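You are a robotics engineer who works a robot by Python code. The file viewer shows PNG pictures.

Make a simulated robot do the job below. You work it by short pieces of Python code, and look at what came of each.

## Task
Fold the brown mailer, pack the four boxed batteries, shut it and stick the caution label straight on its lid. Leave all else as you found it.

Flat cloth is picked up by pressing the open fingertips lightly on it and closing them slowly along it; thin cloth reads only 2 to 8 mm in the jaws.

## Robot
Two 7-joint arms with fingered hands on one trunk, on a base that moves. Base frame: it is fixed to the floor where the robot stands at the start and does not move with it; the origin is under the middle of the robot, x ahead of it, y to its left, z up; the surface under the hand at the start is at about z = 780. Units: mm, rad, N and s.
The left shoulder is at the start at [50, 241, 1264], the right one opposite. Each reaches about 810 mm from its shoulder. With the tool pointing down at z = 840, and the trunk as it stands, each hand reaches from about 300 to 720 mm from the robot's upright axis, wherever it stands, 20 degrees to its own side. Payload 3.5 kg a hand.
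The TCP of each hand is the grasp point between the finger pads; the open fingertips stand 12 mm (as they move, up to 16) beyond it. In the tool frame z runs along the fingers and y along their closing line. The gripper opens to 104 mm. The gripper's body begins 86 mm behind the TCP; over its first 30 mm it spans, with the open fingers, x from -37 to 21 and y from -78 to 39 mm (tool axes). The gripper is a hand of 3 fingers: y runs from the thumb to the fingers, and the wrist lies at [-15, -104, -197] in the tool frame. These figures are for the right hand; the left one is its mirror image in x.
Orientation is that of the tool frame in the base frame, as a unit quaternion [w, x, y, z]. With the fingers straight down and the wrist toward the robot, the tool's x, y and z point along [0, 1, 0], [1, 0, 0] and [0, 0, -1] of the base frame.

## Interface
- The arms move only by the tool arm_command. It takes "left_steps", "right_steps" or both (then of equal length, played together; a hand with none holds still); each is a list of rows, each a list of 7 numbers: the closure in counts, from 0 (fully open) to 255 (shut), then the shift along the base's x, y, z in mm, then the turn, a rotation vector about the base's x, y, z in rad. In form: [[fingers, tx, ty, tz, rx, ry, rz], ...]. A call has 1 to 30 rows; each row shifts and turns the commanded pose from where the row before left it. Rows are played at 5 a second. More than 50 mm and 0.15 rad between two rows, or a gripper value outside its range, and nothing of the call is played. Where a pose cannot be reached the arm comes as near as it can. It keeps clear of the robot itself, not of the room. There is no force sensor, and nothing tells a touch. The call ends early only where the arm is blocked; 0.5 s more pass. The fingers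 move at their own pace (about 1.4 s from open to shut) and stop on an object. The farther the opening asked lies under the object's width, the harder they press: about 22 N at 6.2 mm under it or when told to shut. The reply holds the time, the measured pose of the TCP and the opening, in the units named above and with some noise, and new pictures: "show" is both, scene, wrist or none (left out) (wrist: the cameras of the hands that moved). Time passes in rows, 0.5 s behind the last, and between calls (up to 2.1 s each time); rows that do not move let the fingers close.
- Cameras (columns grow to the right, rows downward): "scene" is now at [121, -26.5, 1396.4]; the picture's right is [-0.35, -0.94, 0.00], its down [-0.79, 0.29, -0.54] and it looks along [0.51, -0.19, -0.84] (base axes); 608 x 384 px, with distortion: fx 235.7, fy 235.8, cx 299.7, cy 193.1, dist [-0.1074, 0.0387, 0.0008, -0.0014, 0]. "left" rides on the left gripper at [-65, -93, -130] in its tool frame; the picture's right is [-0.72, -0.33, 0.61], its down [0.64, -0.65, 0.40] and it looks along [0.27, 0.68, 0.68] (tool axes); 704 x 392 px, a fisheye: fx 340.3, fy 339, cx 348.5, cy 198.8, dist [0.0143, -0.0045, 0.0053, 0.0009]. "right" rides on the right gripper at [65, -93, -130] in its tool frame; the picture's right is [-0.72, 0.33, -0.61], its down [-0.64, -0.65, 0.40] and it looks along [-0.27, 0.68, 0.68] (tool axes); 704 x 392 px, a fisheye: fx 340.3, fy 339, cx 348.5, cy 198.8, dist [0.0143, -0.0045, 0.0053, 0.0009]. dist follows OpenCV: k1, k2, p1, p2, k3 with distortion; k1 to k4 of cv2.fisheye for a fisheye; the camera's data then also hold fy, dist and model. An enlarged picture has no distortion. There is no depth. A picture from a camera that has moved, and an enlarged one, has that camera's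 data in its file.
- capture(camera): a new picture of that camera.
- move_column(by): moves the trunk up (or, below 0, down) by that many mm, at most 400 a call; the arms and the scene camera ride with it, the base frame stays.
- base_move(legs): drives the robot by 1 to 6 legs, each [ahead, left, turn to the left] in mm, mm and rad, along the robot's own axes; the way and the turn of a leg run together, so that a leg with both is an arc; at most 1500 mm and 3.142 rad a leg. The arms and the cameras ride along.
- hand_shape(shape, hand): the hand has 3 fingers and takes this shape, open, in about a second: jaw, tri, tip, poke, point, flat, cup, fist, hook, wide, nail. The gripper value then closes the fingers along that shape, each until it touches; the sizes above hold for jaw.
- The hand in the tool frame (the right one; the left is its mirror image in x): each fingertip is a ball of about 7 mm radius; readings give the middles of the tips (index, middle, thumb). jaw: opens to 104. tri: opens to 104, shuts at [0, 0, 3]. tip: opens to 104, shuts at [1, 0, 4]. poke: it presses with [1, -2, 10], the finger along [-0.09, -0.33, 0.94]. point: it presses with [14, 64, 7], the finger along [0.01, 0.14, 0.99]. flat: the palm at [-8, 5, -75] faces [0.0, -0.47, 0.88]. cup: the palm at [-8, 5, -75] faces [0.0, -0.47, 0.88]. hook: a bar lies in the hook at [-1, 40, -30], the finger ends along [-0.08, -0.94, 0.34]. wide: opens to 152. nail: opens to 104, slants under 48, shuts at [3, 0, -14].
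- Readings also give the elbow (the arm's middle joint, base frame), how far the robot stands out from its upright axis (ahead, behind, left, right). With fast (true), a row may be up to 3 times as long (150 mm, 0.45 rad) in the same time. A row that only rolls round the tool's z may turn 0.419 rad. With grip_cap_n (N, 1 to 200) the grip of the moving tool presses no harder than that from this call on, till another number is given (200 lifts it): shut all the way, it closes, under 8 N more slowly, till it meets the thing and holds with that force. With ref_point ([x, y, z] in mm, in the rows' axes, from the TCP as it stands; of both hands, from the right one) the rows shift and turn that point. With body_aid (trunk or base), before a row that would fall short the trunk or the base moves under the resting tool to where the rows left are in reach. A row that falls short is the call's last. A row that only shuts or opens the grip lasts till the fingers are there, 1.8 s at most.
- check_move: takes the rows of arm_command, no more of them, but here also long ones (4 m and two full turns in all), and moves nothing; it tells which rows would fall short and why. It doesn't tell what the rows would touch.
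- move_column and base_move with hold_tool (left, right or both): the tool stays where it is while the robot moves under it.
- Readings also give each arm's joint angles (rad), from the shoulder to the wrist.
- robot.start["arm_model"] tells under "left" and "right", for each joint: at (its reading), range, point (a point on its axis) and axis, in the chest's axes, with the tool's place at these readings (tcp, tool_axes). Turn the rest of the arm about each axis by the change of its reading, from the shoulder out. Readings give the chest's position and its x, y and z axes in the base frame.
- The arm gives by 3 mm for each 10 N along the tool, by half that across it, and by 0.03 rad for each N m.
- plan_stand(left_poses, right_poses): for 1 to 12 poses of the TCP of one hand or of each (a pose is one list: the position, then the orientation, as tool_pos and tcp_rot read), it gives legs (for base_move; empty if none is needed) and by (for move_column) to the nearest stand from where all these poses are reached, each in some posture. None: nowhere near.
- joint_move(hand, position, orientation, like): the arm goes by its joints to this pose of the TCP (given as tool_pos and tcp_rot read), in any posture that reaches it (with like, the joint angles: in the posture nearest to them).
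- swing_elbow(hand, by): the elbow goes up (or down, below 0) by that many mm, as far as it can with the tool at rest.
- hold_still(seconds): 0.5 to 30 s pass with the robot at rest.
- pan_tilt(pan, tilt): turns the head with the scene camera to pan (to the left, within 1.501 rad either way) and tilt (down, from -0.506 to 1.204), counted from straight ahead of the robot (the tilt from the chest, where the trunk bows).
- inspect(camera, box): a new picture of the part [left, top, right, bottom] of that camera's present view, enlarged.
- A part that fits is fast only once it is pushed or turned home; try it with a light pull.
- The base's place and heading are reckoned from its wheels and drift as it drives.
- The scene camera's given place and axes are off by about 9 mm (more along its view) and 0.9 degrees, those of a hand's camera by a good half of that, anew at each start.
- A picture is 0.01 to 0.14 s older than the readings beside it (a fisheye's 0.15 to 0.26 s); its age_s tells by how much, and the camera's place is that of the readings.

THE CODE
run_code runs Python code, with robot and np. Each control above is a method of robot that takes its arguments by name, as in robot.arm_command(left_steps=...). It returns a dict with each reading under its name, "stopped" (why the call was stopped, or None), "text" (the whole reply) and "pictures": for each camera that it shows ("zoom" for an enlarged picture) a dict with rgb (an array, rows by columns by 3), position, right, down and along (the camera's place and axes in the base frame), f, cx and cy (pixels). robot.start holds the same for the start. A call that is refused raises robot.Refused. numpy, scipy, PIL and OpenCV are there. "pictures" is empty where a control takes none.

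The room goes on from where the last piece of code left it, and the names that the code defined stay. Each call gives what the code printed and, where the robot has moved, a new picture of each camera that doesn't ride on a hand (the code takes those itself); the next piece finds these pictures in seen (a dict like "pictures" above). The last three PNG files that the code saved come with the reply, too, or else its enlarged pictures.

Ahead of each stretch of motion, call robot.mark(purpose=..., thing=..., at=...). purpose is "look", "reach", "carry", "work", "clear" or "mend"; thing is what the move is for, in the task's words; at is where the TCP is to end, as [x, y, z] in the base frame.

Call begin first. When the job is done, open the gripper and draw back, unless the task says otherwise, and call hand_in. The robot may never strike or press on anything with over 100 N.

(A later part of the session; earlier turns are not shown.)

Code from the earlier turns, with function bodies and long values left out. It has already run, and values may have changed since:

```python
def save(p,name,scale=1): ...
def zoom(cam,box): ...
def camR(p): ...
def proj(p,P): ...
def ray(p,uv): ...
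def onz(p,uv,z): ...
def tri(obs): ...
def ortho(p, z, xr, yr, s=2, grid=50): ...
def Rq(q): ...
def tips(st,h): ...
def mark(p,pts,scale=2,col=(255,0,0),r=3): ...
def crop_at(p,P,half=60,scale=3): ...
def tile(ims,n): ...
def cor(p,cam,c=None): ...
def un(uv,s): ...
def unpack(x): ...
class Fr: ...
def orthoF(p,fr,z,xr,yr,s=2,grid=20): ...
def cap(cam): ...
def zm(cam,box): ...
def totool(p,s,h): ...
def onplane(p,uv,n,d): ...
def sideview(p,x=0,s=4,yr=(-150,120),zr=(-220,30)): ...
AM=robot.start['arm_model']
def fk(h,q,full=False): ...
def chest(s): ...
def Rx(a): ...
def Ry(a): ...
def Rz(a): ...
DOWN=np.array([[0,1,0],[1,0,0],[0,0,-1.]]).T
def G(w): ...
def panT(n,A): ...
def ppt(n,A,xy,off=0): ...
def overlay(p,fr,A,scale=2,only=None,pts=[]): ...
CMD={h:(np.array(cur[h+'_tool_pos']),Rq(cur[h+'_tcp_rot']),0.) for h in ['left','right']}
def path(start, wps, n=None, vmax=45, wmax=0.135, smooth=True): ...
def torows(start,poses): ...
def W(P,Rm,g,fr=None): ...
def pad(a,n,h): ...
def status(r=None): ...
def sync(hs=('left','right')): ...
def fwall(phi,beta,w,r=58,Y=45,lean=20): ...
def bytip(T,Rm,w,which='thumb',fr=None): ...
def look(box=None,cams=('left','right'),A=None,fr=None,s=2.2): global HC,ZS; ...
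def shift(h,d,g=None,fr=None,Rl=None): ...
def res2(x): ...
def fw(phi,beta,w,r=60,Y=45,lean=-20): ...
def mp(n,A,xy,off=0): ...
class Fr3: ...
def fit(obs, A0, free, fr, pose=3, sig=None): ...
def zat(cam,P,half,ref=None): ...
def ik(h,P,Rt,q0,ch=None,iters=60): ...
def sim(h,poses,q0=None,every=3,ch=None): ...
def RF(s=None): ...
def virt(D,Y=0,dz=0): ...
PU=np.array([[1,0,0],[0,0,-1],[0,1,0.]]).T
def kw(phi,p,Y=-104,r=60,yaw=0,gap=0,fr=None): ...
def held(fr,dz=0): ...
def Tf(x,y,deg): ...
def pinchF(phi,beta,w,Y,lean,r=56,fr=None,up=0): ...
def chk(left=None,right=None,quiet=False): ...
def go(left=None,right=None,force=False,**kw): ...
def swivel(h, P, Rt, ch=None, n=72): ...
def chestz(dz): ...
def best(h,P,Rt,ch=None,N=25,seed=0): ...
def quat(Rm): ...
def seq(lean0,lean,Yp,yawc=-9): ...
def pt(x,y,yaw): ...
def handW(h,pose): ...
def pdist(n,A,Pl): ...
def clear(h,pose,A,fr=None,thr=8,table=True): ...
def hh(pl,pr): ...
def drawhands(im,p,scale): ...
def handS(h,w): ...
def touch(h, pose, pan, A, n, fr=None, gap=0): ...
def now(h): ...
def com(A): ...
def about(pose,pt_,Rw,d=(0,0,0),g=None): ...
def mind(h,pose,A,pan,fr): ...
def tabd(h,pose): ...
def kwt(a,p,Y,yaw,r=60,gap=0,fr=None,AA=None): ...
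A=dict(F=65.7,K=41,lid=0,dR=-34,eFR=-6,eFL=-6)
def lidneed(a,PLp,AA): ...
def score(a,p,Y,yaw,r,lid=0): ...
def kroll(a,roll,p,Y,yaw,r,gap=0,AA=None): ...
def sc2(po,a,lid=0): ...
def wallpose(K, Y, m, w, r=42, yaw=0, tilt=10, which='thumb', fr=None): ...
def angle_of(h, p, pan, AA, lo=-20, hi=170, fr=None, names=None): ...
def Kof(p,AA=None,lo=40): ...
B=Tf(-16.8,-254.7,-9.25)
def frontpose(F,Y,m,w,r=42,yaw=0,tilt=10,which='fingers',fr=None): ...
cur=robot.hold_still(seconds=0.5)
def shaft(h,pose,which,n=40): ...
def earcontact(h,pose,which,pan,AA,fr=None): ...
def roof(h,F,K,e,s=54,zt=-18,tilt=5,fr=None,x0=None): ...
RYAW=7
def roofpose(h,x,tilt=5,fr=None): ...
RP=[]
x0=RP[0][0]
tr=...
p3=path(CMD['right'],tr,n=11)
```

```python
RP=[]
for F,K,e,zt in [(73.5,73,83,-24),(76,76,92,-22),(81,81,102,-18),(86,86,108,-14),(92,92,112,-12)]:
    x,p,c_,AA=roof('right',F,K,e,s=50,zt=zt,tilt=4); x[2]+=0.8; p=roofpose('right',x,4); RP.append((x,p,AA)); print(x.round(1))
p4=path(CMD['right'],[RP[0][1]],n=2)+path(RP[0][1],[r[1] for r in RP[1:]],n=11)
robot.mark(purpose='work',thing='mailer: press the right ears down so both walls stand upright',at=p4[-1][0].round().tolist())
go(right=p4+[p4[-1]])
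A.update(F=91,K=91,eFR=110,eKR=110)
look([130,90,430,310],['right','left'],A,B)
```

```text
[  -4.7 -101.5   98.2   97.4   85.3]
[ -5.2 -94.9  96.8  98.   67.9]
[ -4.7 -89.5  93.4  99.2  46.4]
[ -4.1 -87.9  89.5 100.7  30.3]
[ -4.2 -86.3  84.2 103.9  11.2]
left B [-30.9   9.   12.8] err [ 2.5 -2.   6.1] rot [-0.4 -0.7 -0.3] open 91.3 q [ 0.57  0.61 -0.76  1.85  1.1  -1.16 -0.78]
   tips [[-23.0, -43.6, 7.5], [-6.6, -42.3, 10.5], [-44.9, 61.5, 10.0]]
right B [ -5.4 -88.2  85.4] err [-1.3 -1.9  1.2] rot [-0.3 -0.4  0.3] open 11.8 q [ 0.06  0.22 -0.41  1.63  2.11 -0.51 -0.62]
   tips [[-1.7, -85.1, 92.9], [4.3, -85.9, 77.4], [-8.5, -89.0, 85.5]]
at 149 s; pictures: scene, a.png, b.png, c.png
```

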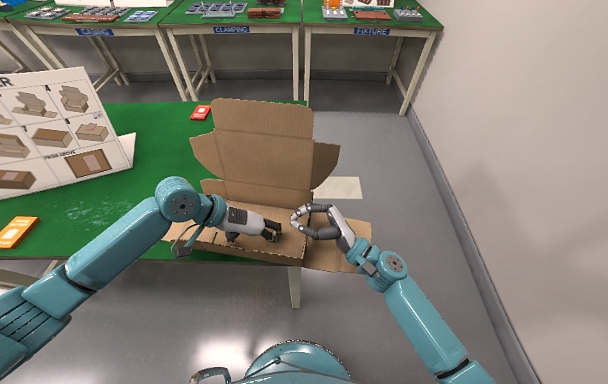

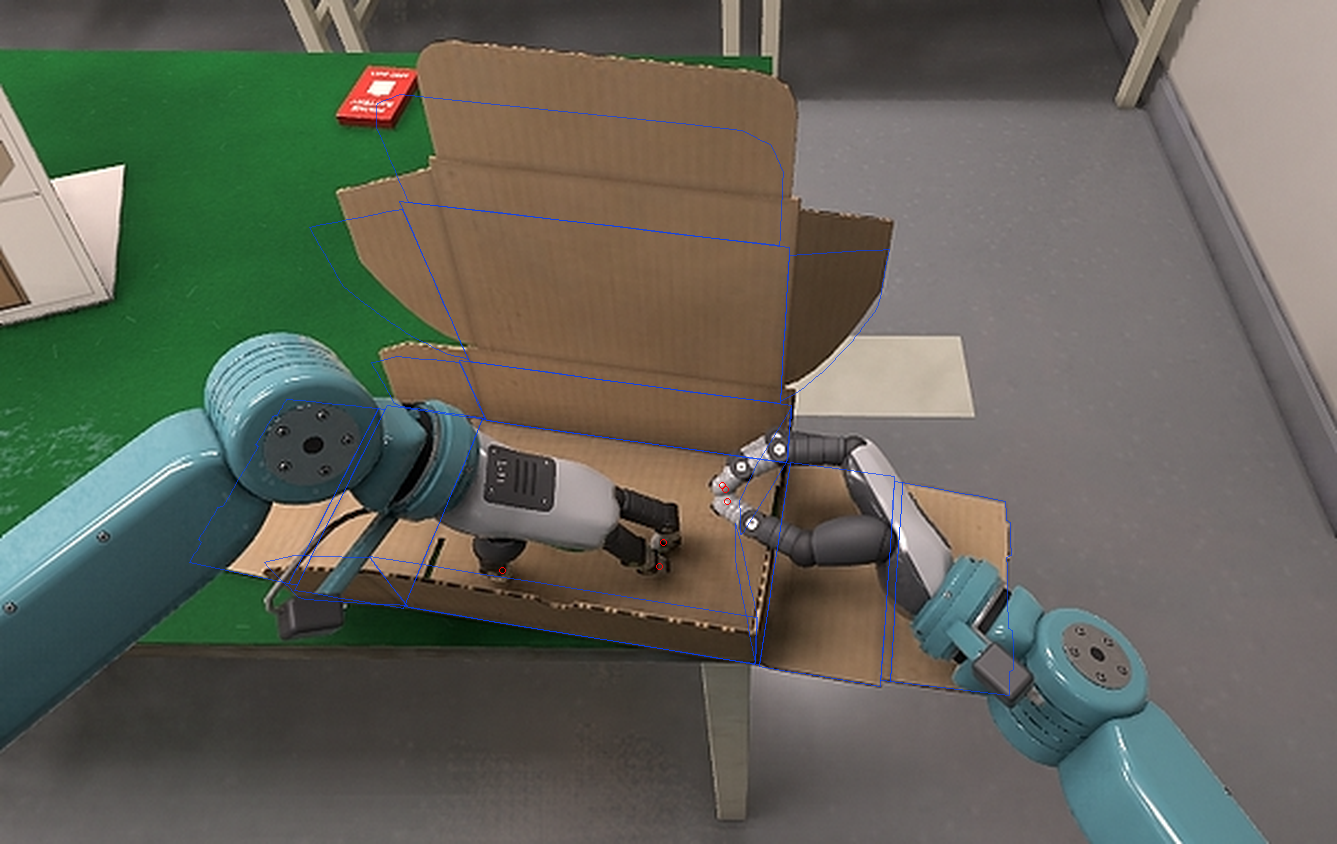

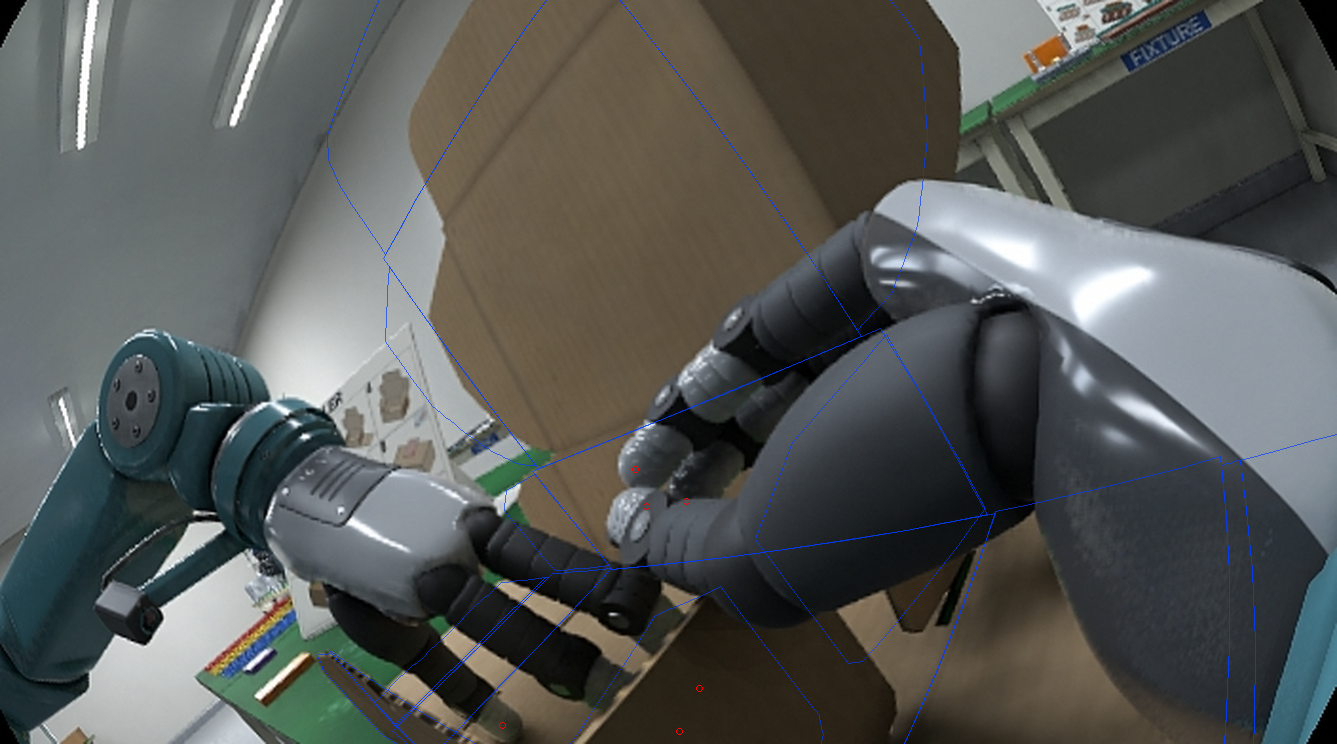

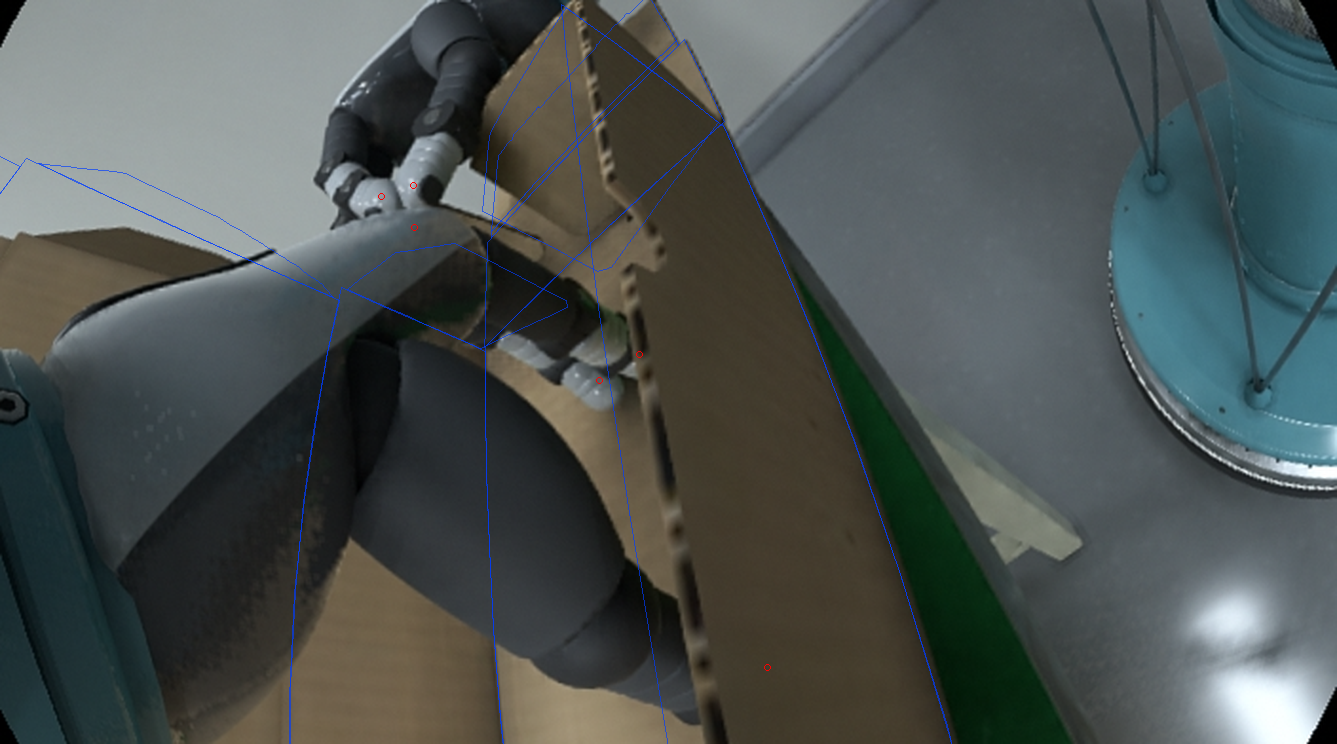

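```python
obs=[(ZS,2.2,'lid',(305,111.5),(430,157)),(ZS,2.2,'lid',(305,-111.5),(800,199)),(ZS,2.2,'iR',(-71.5,-283),(1007,695)),(ZS,2.2,'iR',(71.5,-283),(1005,501)),(ZS,2.2,'F',(-155,-119),(755,631)),(ZS,2.2,'eKL',(150,167),(405,343)),(ZS,2.2,'oR',(-79,-122),(758,663)),
(HC['right'],1.9,'eFR',(-85,-192),(893,688)),(HC['right'],1.9,'eKR',(85,-192),(904,631)),(HC['left'],1.9,'eFR',(-137,-192),(472,165)),(HC['left'],1.9,'eFR',(-150,-167),(485,97)),(HC['left'],1.9,'F',(-155,-119),(578,0)),(HC['left'],1.9,'eKR',(85,-192),(541,241))]
f_,A_=fit(obs,dict(A,F=83,K=80,eFR=85,eKR=85),['K','F','eFR','eKR'],B)
save(drawhands(overlay(ZS,f_,A_,2.2),ZS,2.2),'a.png'); save(overlay(HC['left'],f_,A_,1.9),'c.png')
print([np.round(earcontact('right',(now('right')[0],now('right')[1],G(11.8)),w_,pn,A_,f_),1).tolist() for w_,pn in [('thb','eFR'),('mid','eKR')]])
print(cur['right_fingertips'])
```

```text
res [0.5 0.7 1.  0.5 2.3 1.5 1.  1.1 0.9 1.2 0.7 2.7 0.9]
pose in T [ -15.2 -254.3    0. ] yaw -9.4 pitch,roll [0. 0.] {'F': 85.7, 'K': 80.4, 'lid': 0.0, 'dR': -34.6, 'eFR': 89.1, 'eFL': -6.0, 'eKR': 88.1}
[[-4.2, 55.0, 76.1, -28.5], [-5.4, 53.4, 73.6, -35.8]]
[[6.4, 5.8, 2.1], [-10.1, 7.7, 1.8], [0.8, -3.0, -0.5]]
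at 149 s; pictures: a.png, c.png
```

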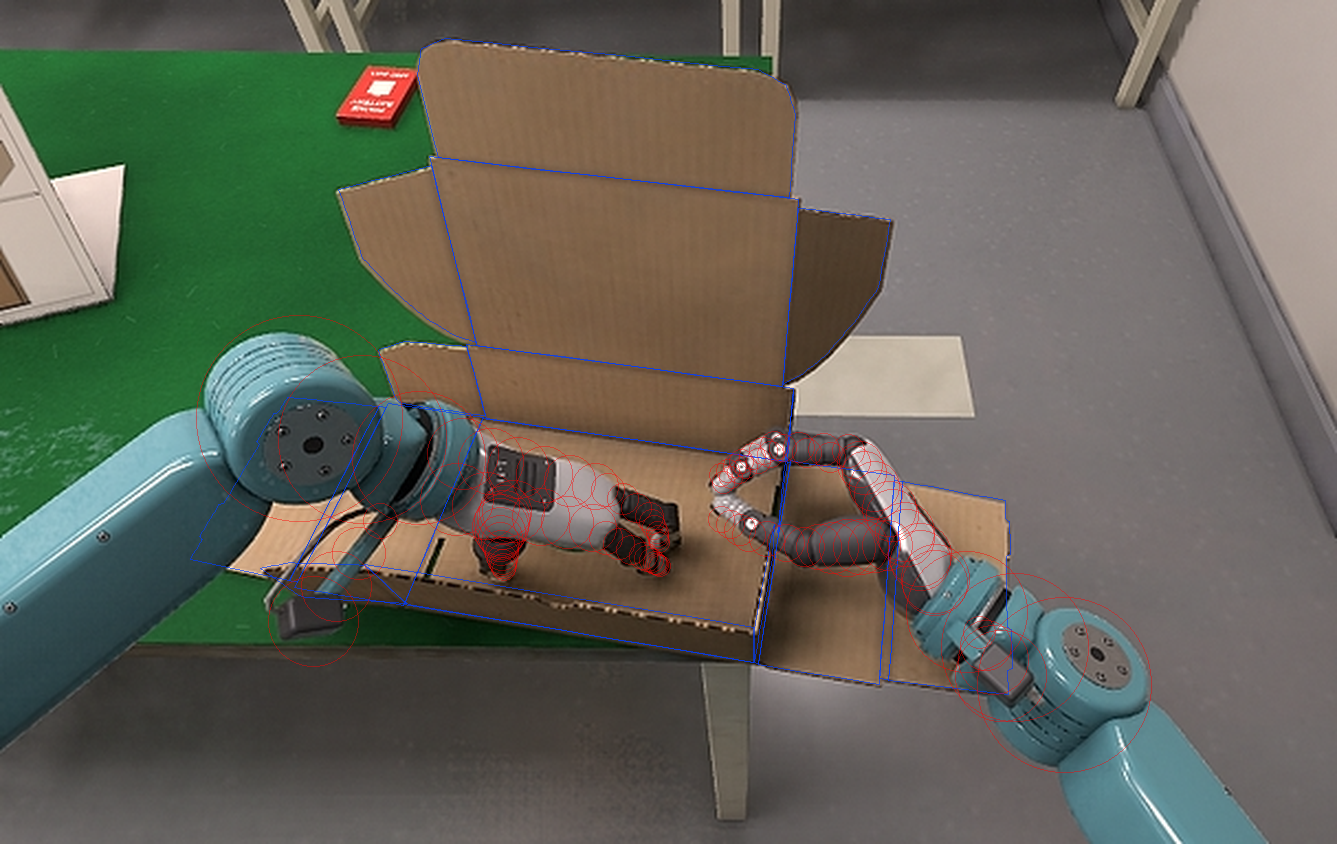

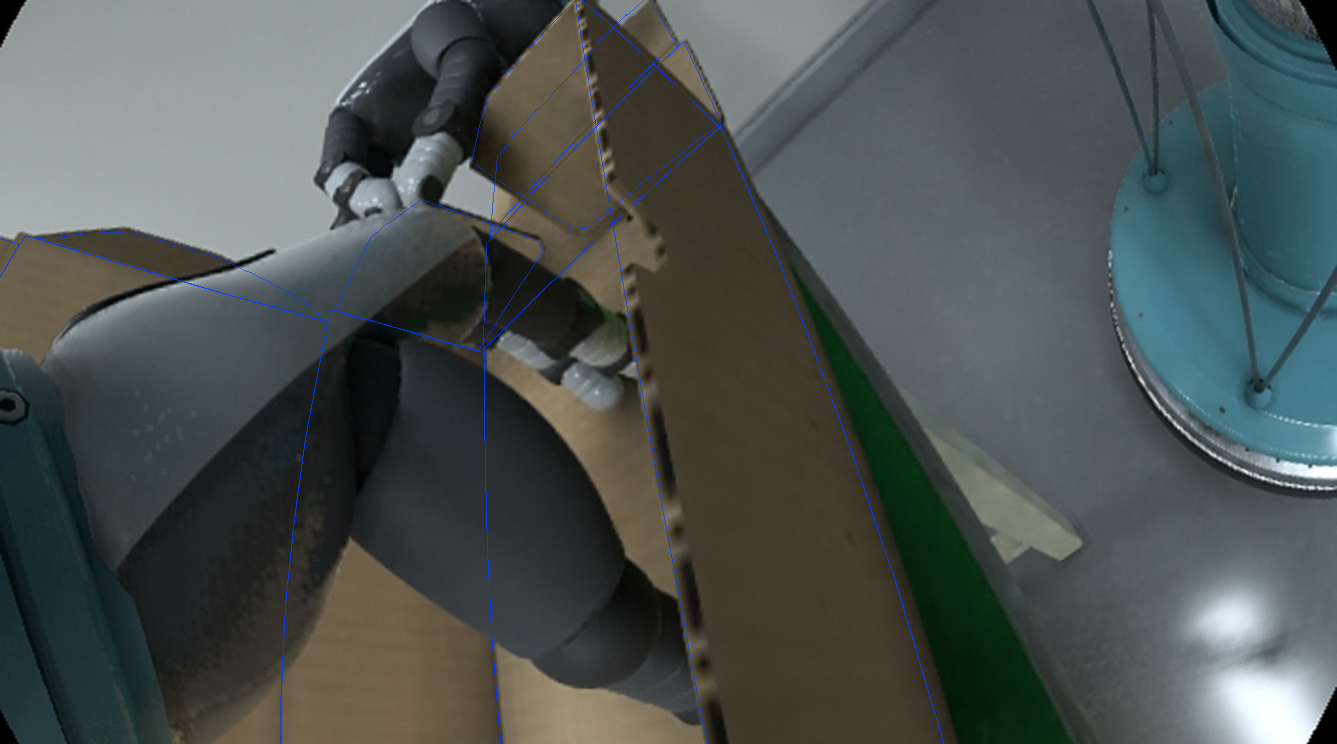

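```python
B=Tf(-16.0,-254.5,-9.35)
def wingA(t0,b,AA=None,sd='R'): return dict(AA or A,**{'o'+sd:t0,'t'+sd:b/2,'i'+sd:b/2})
def mirror(P,Rm): M=np.diag([1,-1,1.]); return M@np.array(P,float),M@Rm@np.diag([-1,1,1.])
def wingpts(t0,b,d,rho):
    AA=wingA(t0,b); return ppt('iR',AA,(0,-(205.76+d)),-8.0),ppt('oR',AA,(0,-(121.27+rho)),-9.0)
def rollpose(t0,b,d=47,rho=55,X=0,pitch=None,h='right',fr=None,yaw=0):
    f,t=wingpts(t0,b,d,rho); D=f-t; L=np.linalg.norm(D); p=90-np.degrees(np.arctan2(D[2],D[1]))
    Rm=Rx(-p)@Ry(-180)@PU; w=L-15
    P=(f+t)/2-Rm@np.array([-1.5,-0.5,4.5])+[X,0,0]
    if h=='left': P,Rm=mirror(P,Rm)
    return W(P,Rm,G(w),fr),p,w
def liftpose(t0,b,d,roll,pitch,w,X=0,gap=0,h='right',fr=None):
    AA=wingA(t0,b); f,_=wingpts(t0,b,d,50); Rm=Rx(-pitch)@Ry(-roll)@PU
    P=f-Rm@np.array([-2,w/2+7,4.])+[X,0,0]; n=-panT('iR',AA)[:3,2]
    po=touch('right',W(P,Rm,G(w),B),'iR',AA,n,fr=B,gap=gap)
    P=B.l(po[0])
    if h=='left': P,Rm=mirror(P,Rm)
    return W(P,Rm,G(w),fr)
A.update(F=73.5,K=72.7,eFR=85,eKR=85)
RHL3=Rz(-80)@DOWN@Ry(12)@Rx(-1.5)
LP2=W((-8,52,13.5),RHL3,G(88))
print('left',clear('left',LP2,dict(A,F=92,K=92),thr=15),round(swivel('left',LP2[0],LP2[1])),ik('left',LP2[0],LP2[1],cur['left_joint angles'])[0].round(2), B.l(np.array([[-6,51,4.5],[11,51,5],[0,-52,2.5]])@LP2[1].T+LP2[0]).round(1))
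WP=[]
for t0,b,d,roll,pitch,w in [(-2,0,52,108,8,6),(12,10,52,120,8,8),(25,20,50,135,9,16),(36,31,48,152,10,28),(45,45,47,168,11,42)]:
    p=liftpose(t0,b,d,roll,pitch,w); WP.append(p); print(t0,b,B.l(p[0]).round(0),clear('right',p,wingA(t0,b),thr=8),round(swivel('right',p[0],p[1])))
for t0,b,d,rho in [(56,68,47,55),(68,64,47,55),(80,60,47,55),(89,62,47,55),(89,90,47,55),(89,115,47,52),(89,135,47,46),(89,155,48,38),(89,170,49,32),(89.5,178,50,30)]:
    p,pt,w=rollpose(t0,b,d,rho); WP.append(p); AA=wingA(t0,b)
    print(t0,b,B.l(p[0]).round(0),'pitch',round(pt),'w',round(w),clear('right',p,AA,thr=6),round(swivel('right',p[0],p[1])),hh(LP2,p)[0],round(mind('left',LP2,AA,'iR',B)))
```

```text
left ['base+:thb0 -0', 'oL+:thb0 11', 'TABLE:thb0 2'] 413 [ 0.59  0.68 -0.72  1.77  1.23 -1.11 -1.04] [[ -4.3   0.8   9.2]
 [ 12.2   3.7  12.2]
 [-16.2 103.3   9.7]]
-2 0 [ -10. -261.  -35.] ['iR-:idx2 0'] 522
12 10 [ -11. -264.   18.] ['iR-:idx1 -0'] 497
25 20 [ -12. -247.   56.] ['iR-:idx0 -0'] 484
36 31 [ -12. -223.   76.] ['iR-:idx0 0'] 490
45 45 [  -8. -196.   84.] ['iR-:idx0 0'] 503
56 68 [  -2. -157.   80.] pitch 11 w 60 ['oR-:thb0 2', 'iR-:mid0 0'] 524 148 140
68 64 [  -2. -141.   87.] pitch 20 w 61 ['oR-:thb0 1', 'iR-:mid0 0'] 493 130 119
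80 60 [  -1. -125.   90.] pitch 29 w 62 ['oR-:thb0 2', 'iR-:mid0 0'] 466 110 96
89 62 [  -2. -110.   89.] pitch 40 w 61 ['oR-:thb0 2', 'iR-:mid0 0'] 443 90 72
89 90 [  -1. -103.   79.] pitch 58 w 55 ['oR-:thb0 1', 'iR-:mid0 0'] 416 71 47
89 115 [  -2. -102.   67.] pitch 73 w 47 ['oR-:thb0 0', 'iR-:mid0 0'] 410 63 44
89 135 [  -2. -105.   56.] pitch 81 w 39 ['oR-:thb0 0', 'iR-:mid0 0'] 413 64 57
89 155 [  -1. -110.   45.] pitch 87 w 27 ['eFR-:thb0 5', 'oR-:thb0 0', 'iR-:mid0 0'] 418 64 76
89 170 [  -2. -115.   38.] pitch 89 w 16 ['eFR-:thb0 3', 'eKR-:thb0 6', 'oR-:thb0 0', 'iR-:mid0 0'] 419 67 95
89.5 178 [  -1. -118.   35.] pitch 92 w 10 ['eFR-:thb0 2', 'eKR-:thb0 5', 'oR-:thb0 -0', 'iR-:mid0 0'] 422 68 106
at 149 s; pictures: none, as the robot has not moved
```

```python
LP2=W((-12,38,6.8),RHL3,G(88)); l0=now('left')
Lw=[(CMD['left'][0]+[0,0,9],CMD['left'][1],G(92)),(l0[0]+[0,0,11]+0.15*(LP2[0]-l0[0])*[1,1,0],l0[1],G(90)),(LP2[0]+[0,0,17],LP2[1],G(88)),(LP2[0]+[0,0,8],LP2[1],G(88)),LP2]
pl=[Lw[0]]+path(Lw[0],Lw[1:3],n=3)+[Lw[3],(LP2[0]+[0,0,3],LP2[1],G(88)),LP2]
r0=CMD['right']; under=liftpose(-2,0,52,108,8,6,gap=9)
Ru=B.R.T@under[1]; pu=B.l(under[0]); print(pu)
Rw=[shift('right',(0,-3,9),G(22)),shift('right',(0,-22,21),G(22)),W((-8,-180,98),Rz(5)@Rx(-5)@Ry(-104)@PU,G(12)),W((-10,-285,45),Rz(2)@Rx(-8)@Ry(-106)@PU,G(6)),W((-10,-311,-8),Ru,G(6)),W((-10,-300,pu[2]+2),Ru,G(6)),under]
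pr=[r0,r0]+path(r0,Rw[:2],n=3)+path(Rw[1],Rw[2:],n=9)
AA=wingA(-2,0)
for p in pr[4:]: print(B.l(p[0]).round(0),clear('right',p,AA,thr=10))
sim('right',pr+WP,every=3)
print(chk(left=pl,right=pr+WP))
```

```text
[ -10.1286 -260.37    -45.2274]
[  -5. -109.  105.] []
[  -7. -145.  103.] []
[  -8. -180.   98.] []
[  -9. -216.   88.] []
[ -10. -251.   71.] []
[ -10. -280.   50.] []
[ -10. -301.   23.] []
[ -10. -311.  -12.] []
[ -10. -298.  -44.] []
[ -10. -260.  -45.] ['iR-:idx2 9']
0 [ 0.06  0.21 -0.42  1.62  2.11 -0.51 -0.62] err 0.000 reach 442
3 [ 0.06  0.25 -0.43  1.67  2.1  -0.48 -0.57] err 0.000 reach 431
6 [-0.06  0.4  -0.26  1.77  2.2  -0.59 -0.56] err 0.000 reach 413
9 [-0.15  0.43 -0.04  1.57  2.34 -0.86 -0.75] err 0.000 reach 451
12 [ 0.03  0.31 -0.01  1.01  2.38 -1.17 -1.08] err 0.000 reach 535
15 [-0.04  0.28 -0.    1.3   2.36 -1.1  -1.13] err 0.000 reach 497
18 [ 0.18  0.19 -0.03  1.26  2.27 -1.45 -1.7 ] err 0.000 reach 503
21 [ 0.27  0.21 -0.22  1.48  1.95 -1.22 -1.62] err 0.001 reach 467
24 [ 0.58  0.38 -0.67  1.78  1.18 -1.13 -0.72] err 0.000 reach 410
27 [ 0.68  0.34 -0.79  1.74  0.99 -1.29 -0.56] err 0.001 reach 419
28 [ 0.7   0.33 -0.82  1.72  0.96 -1.33 -0.53] err 0.000 reach 421
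29 rows: ['every row is in reach']
True
at 149 s; pictures: scene
```

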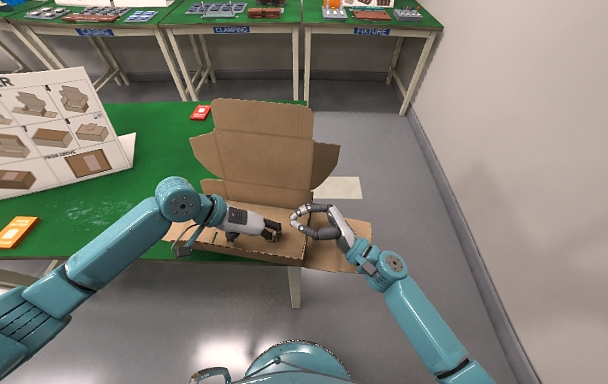

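```python
Rw[3]=W((-10,-292,48),Rz(2)@Rx(-8)@Ry(-106)@PU,G(6)); Rw[4]=W((-10,-319,-8),Ru,G(6)); Rw[5]=W((-10,-305,pu[2]+2),Ru,G(6))
pr=[r0,r0]+path(r0,Rw[:2],n=3)+path(Rw[1],Rw[2:],n=10)
robot.mark(purpose='reach',thing='mailer: underside of the right side wall',at=pr[-1][0].round().tolist())
go(left=pl,right=pr)
look([130,90,430,310],['right','left'],wingA(-1,0),B)
```

```text
left B [-13.   37.3  13.2] err [-1.  -0.7  6.4] rot [ 0.5 -0.   0. ] open 88.8 q [ 0.58  0.65 -0.73  1.8   1.17 -1.12 -0.98]
   tips [[-9.2, -15.2, 8.3], [6.3, -11.3, 12.6], [-21.0, 89.8, 9.6]]
right B [  -9.5 -260.9  -44.4] err [ 0.6 -0.6  0.8] rot [ 0.2 -0.1 -0. ] open 4.9 q [ 0.03  0.24 -0.02  1.05  2.34 -1.11 -1.09]
   tips [[-1.7, -256.1, -36.1], [3.6, -257.8, -52.6], [-20.1, -258.3, -49.5]]
at 153 s; pictures: scene, a.png, b.png, c.png
```

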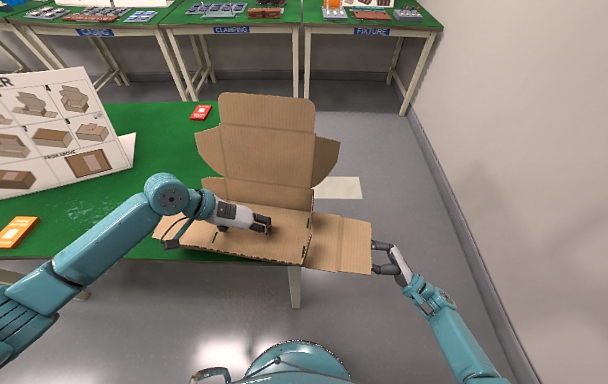

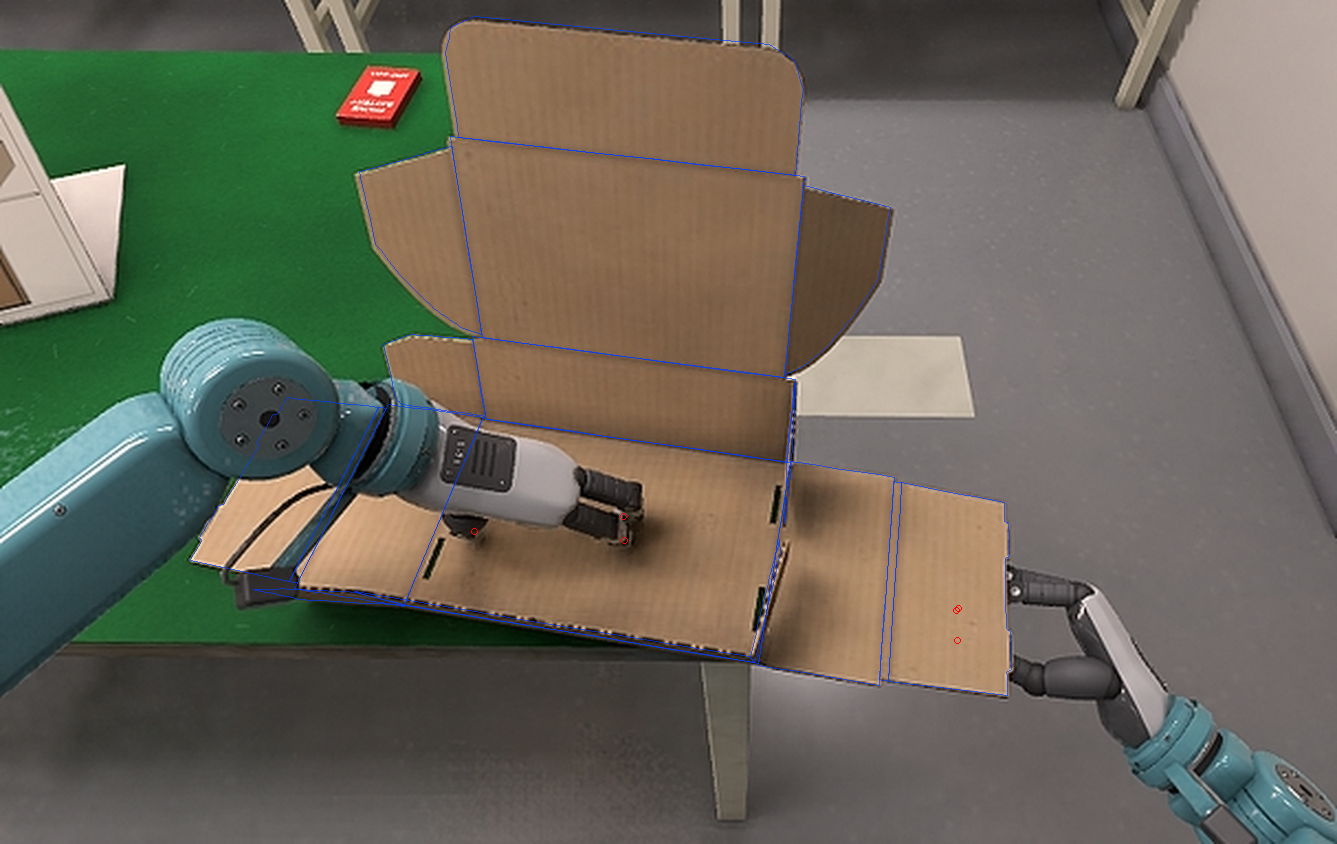

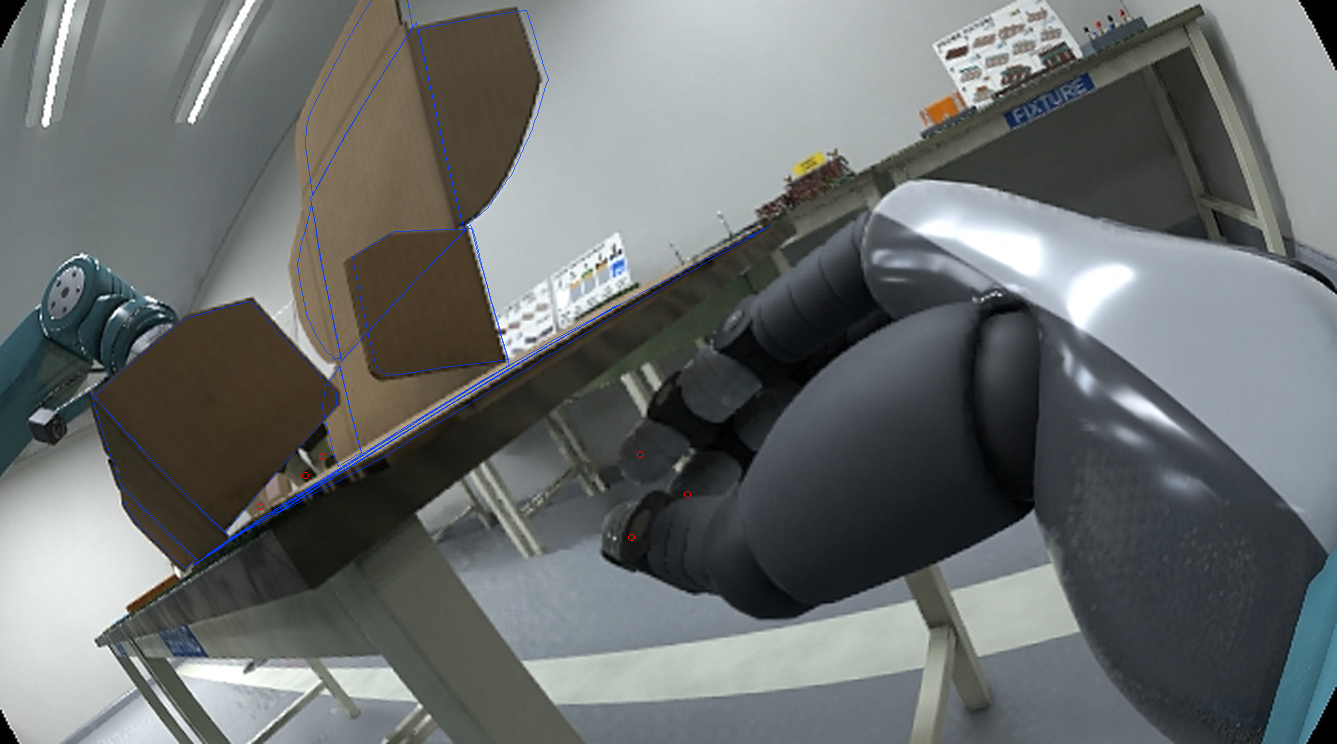

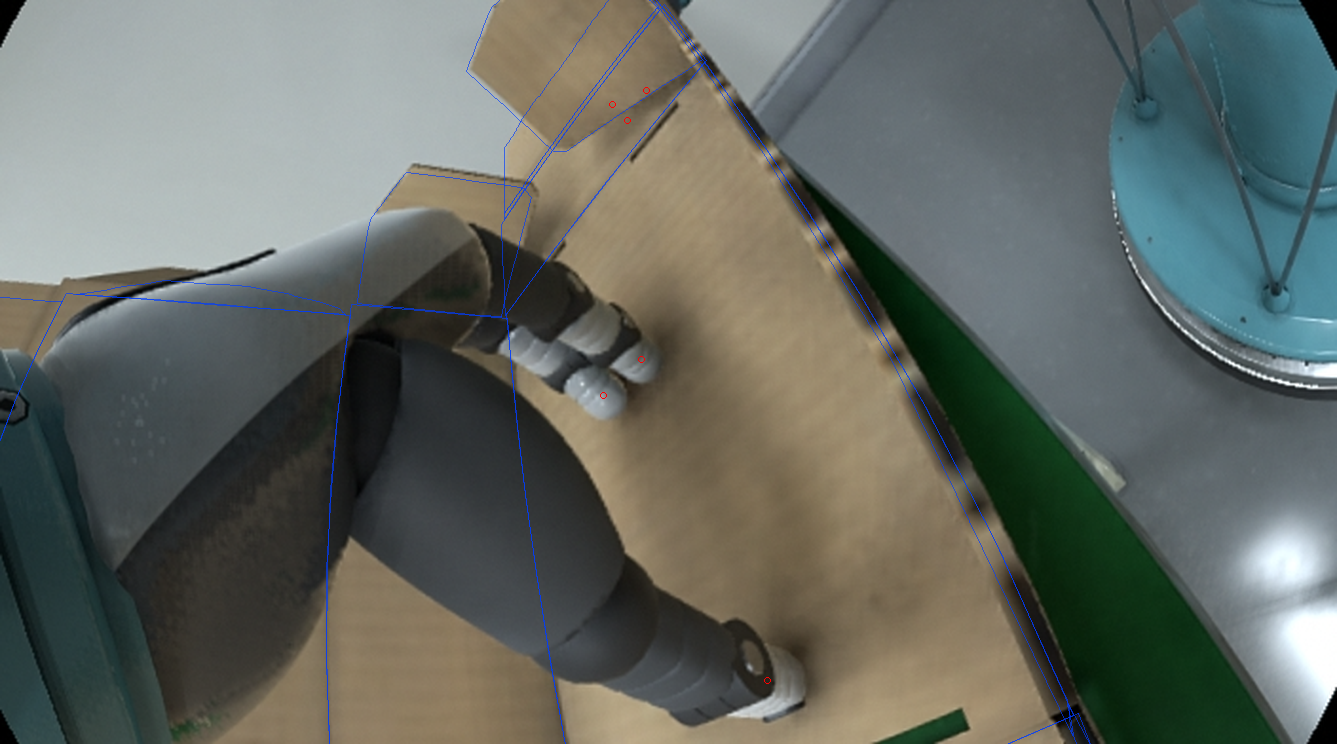

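```python
p5=path(CMD['right'],WP[:9])
print(len(p5))
robot.mark(purpose='work',thing='mailer: raise the right side wall and roll it over the ears',at=WP[-1][0].round().tolist())
go(right=p5)
A.update(eFR=90,eKR=90,K=73.3)
look([130,90,430,310],['right','left'],wingA(89,62),B)
```

```text
14
left B [-11.7  38.3  13.8] err [0.3 0.3 7. ] rot [ 0.5 -0.1  0.2] open 89.4 q [ 0.58  0.65 -0.73  1.8   1.17 -1.11 -0.98]
   tips [[-7.8, -12.6, 9.6], [7.8, -10.2, 13.3], [-19.4, 89.9, 9.1]]
right B [  -2.  -111.3   89.3] err [-0.5 -1.3  0.7] rot [ 0.1 -0.1  0.1] open 61.9 q [ 0.32  0.32 -0.38  1.62  1.83 -1.05 -1.43]
   tips [[-7.6, -83.5, 116.4], [9.6, -84.0, 116.2], [-1.9, -134.0, 57.4]]
at 156 s; pictures: scene, a.png, b.png, c.png
```

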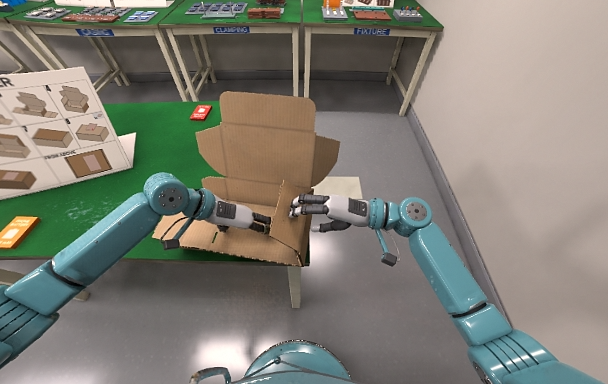

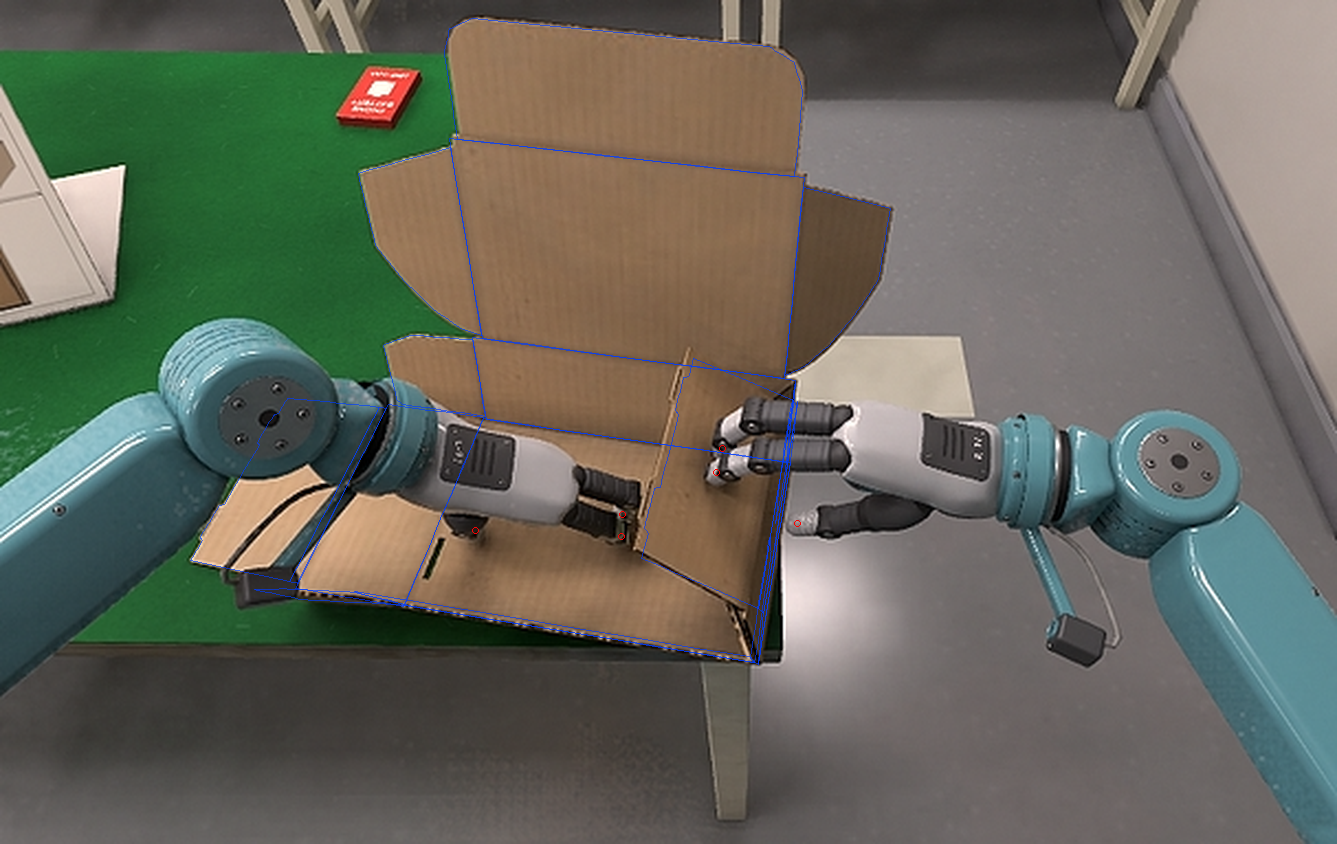

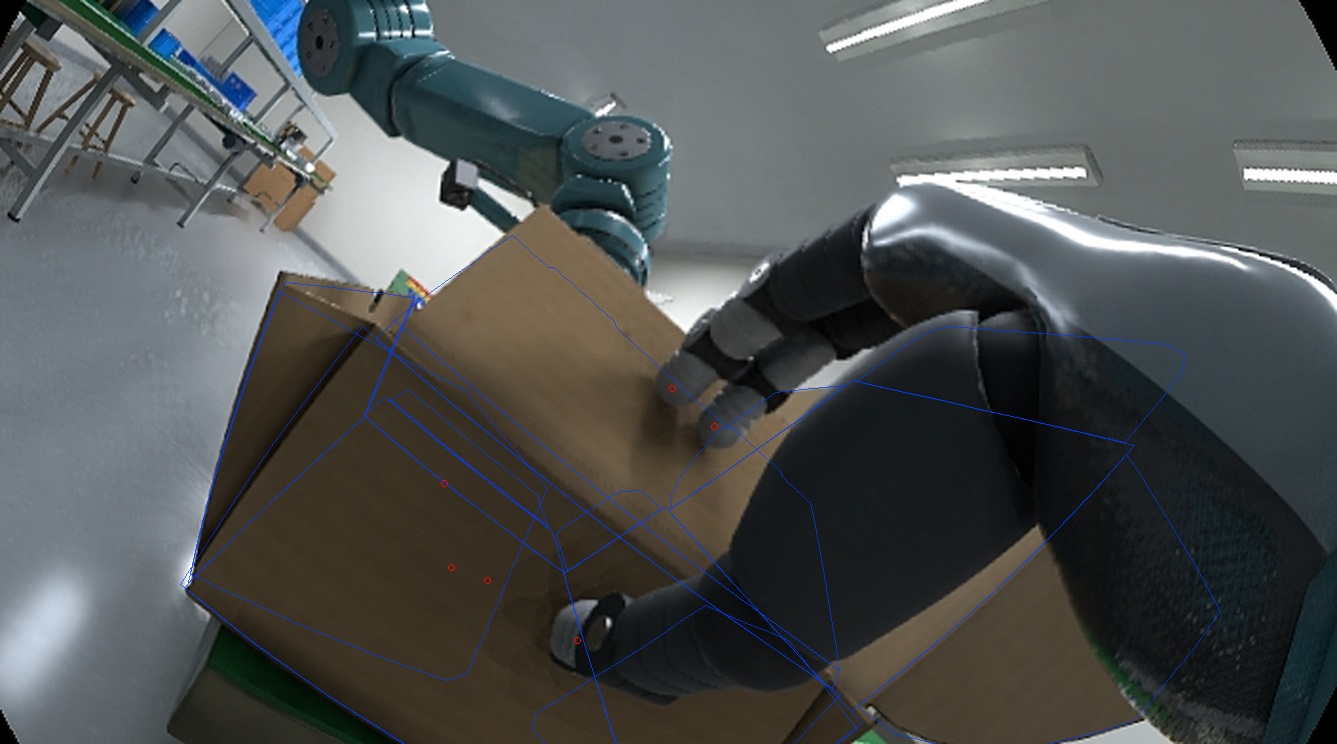

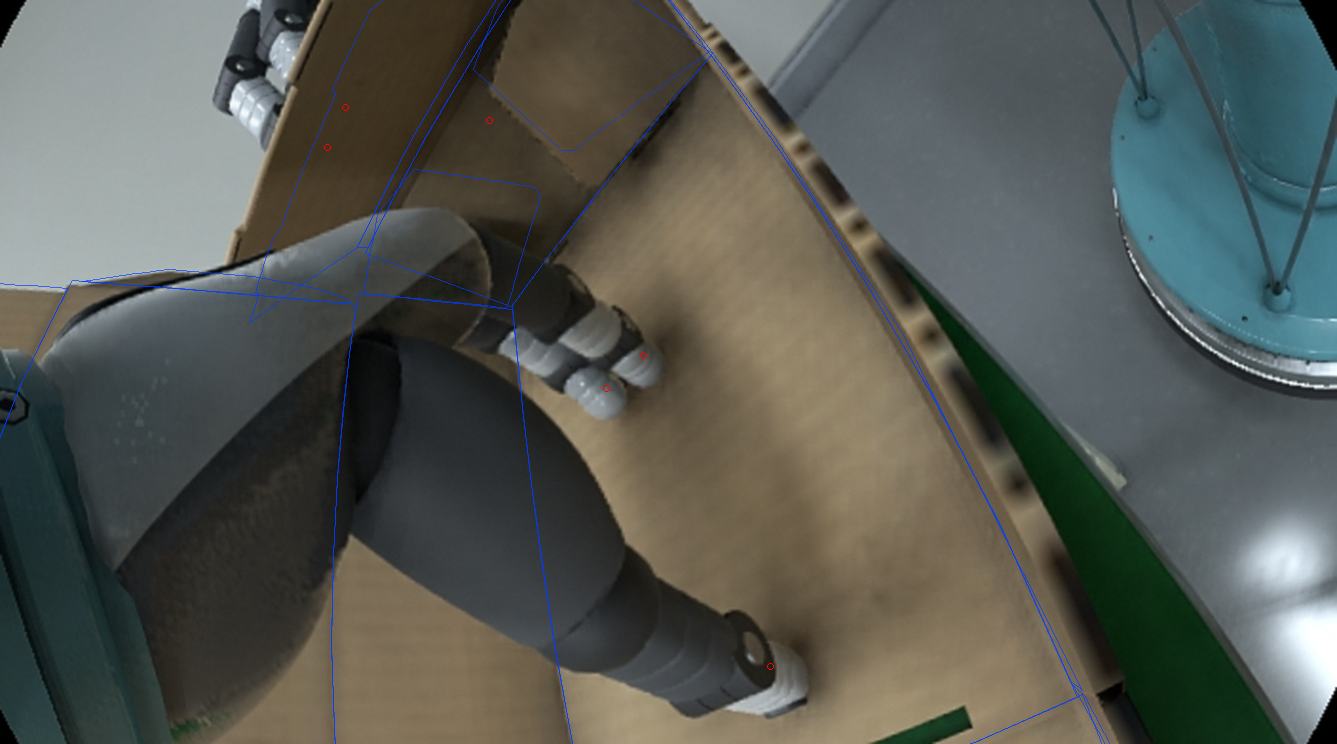

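```python
Z2=zm('scene',[255,170,335,280]); 
print(Z2['rgb'].shape)
AA=wingA(89,62)
save(overlay(Z2,B,AA,1.6,only=[]),'a.png')
ZR=zm('right',[80,90,330,330]); save(overlay(ZR,B,AA,1.4,only=[]),'b.png')
ZL=zm('left',[100,0,400,170]); save(overlay(ZL,B,AA,1.8,only=[]),'c.png')
print(ZR['rgb'].shape,ZL['rgb'].shape)
```

```text
(384, 608, 3)
(704, 704, 3) (704, 704, 3)
at 156 s; pictures: a.png, b.png, c.png
```

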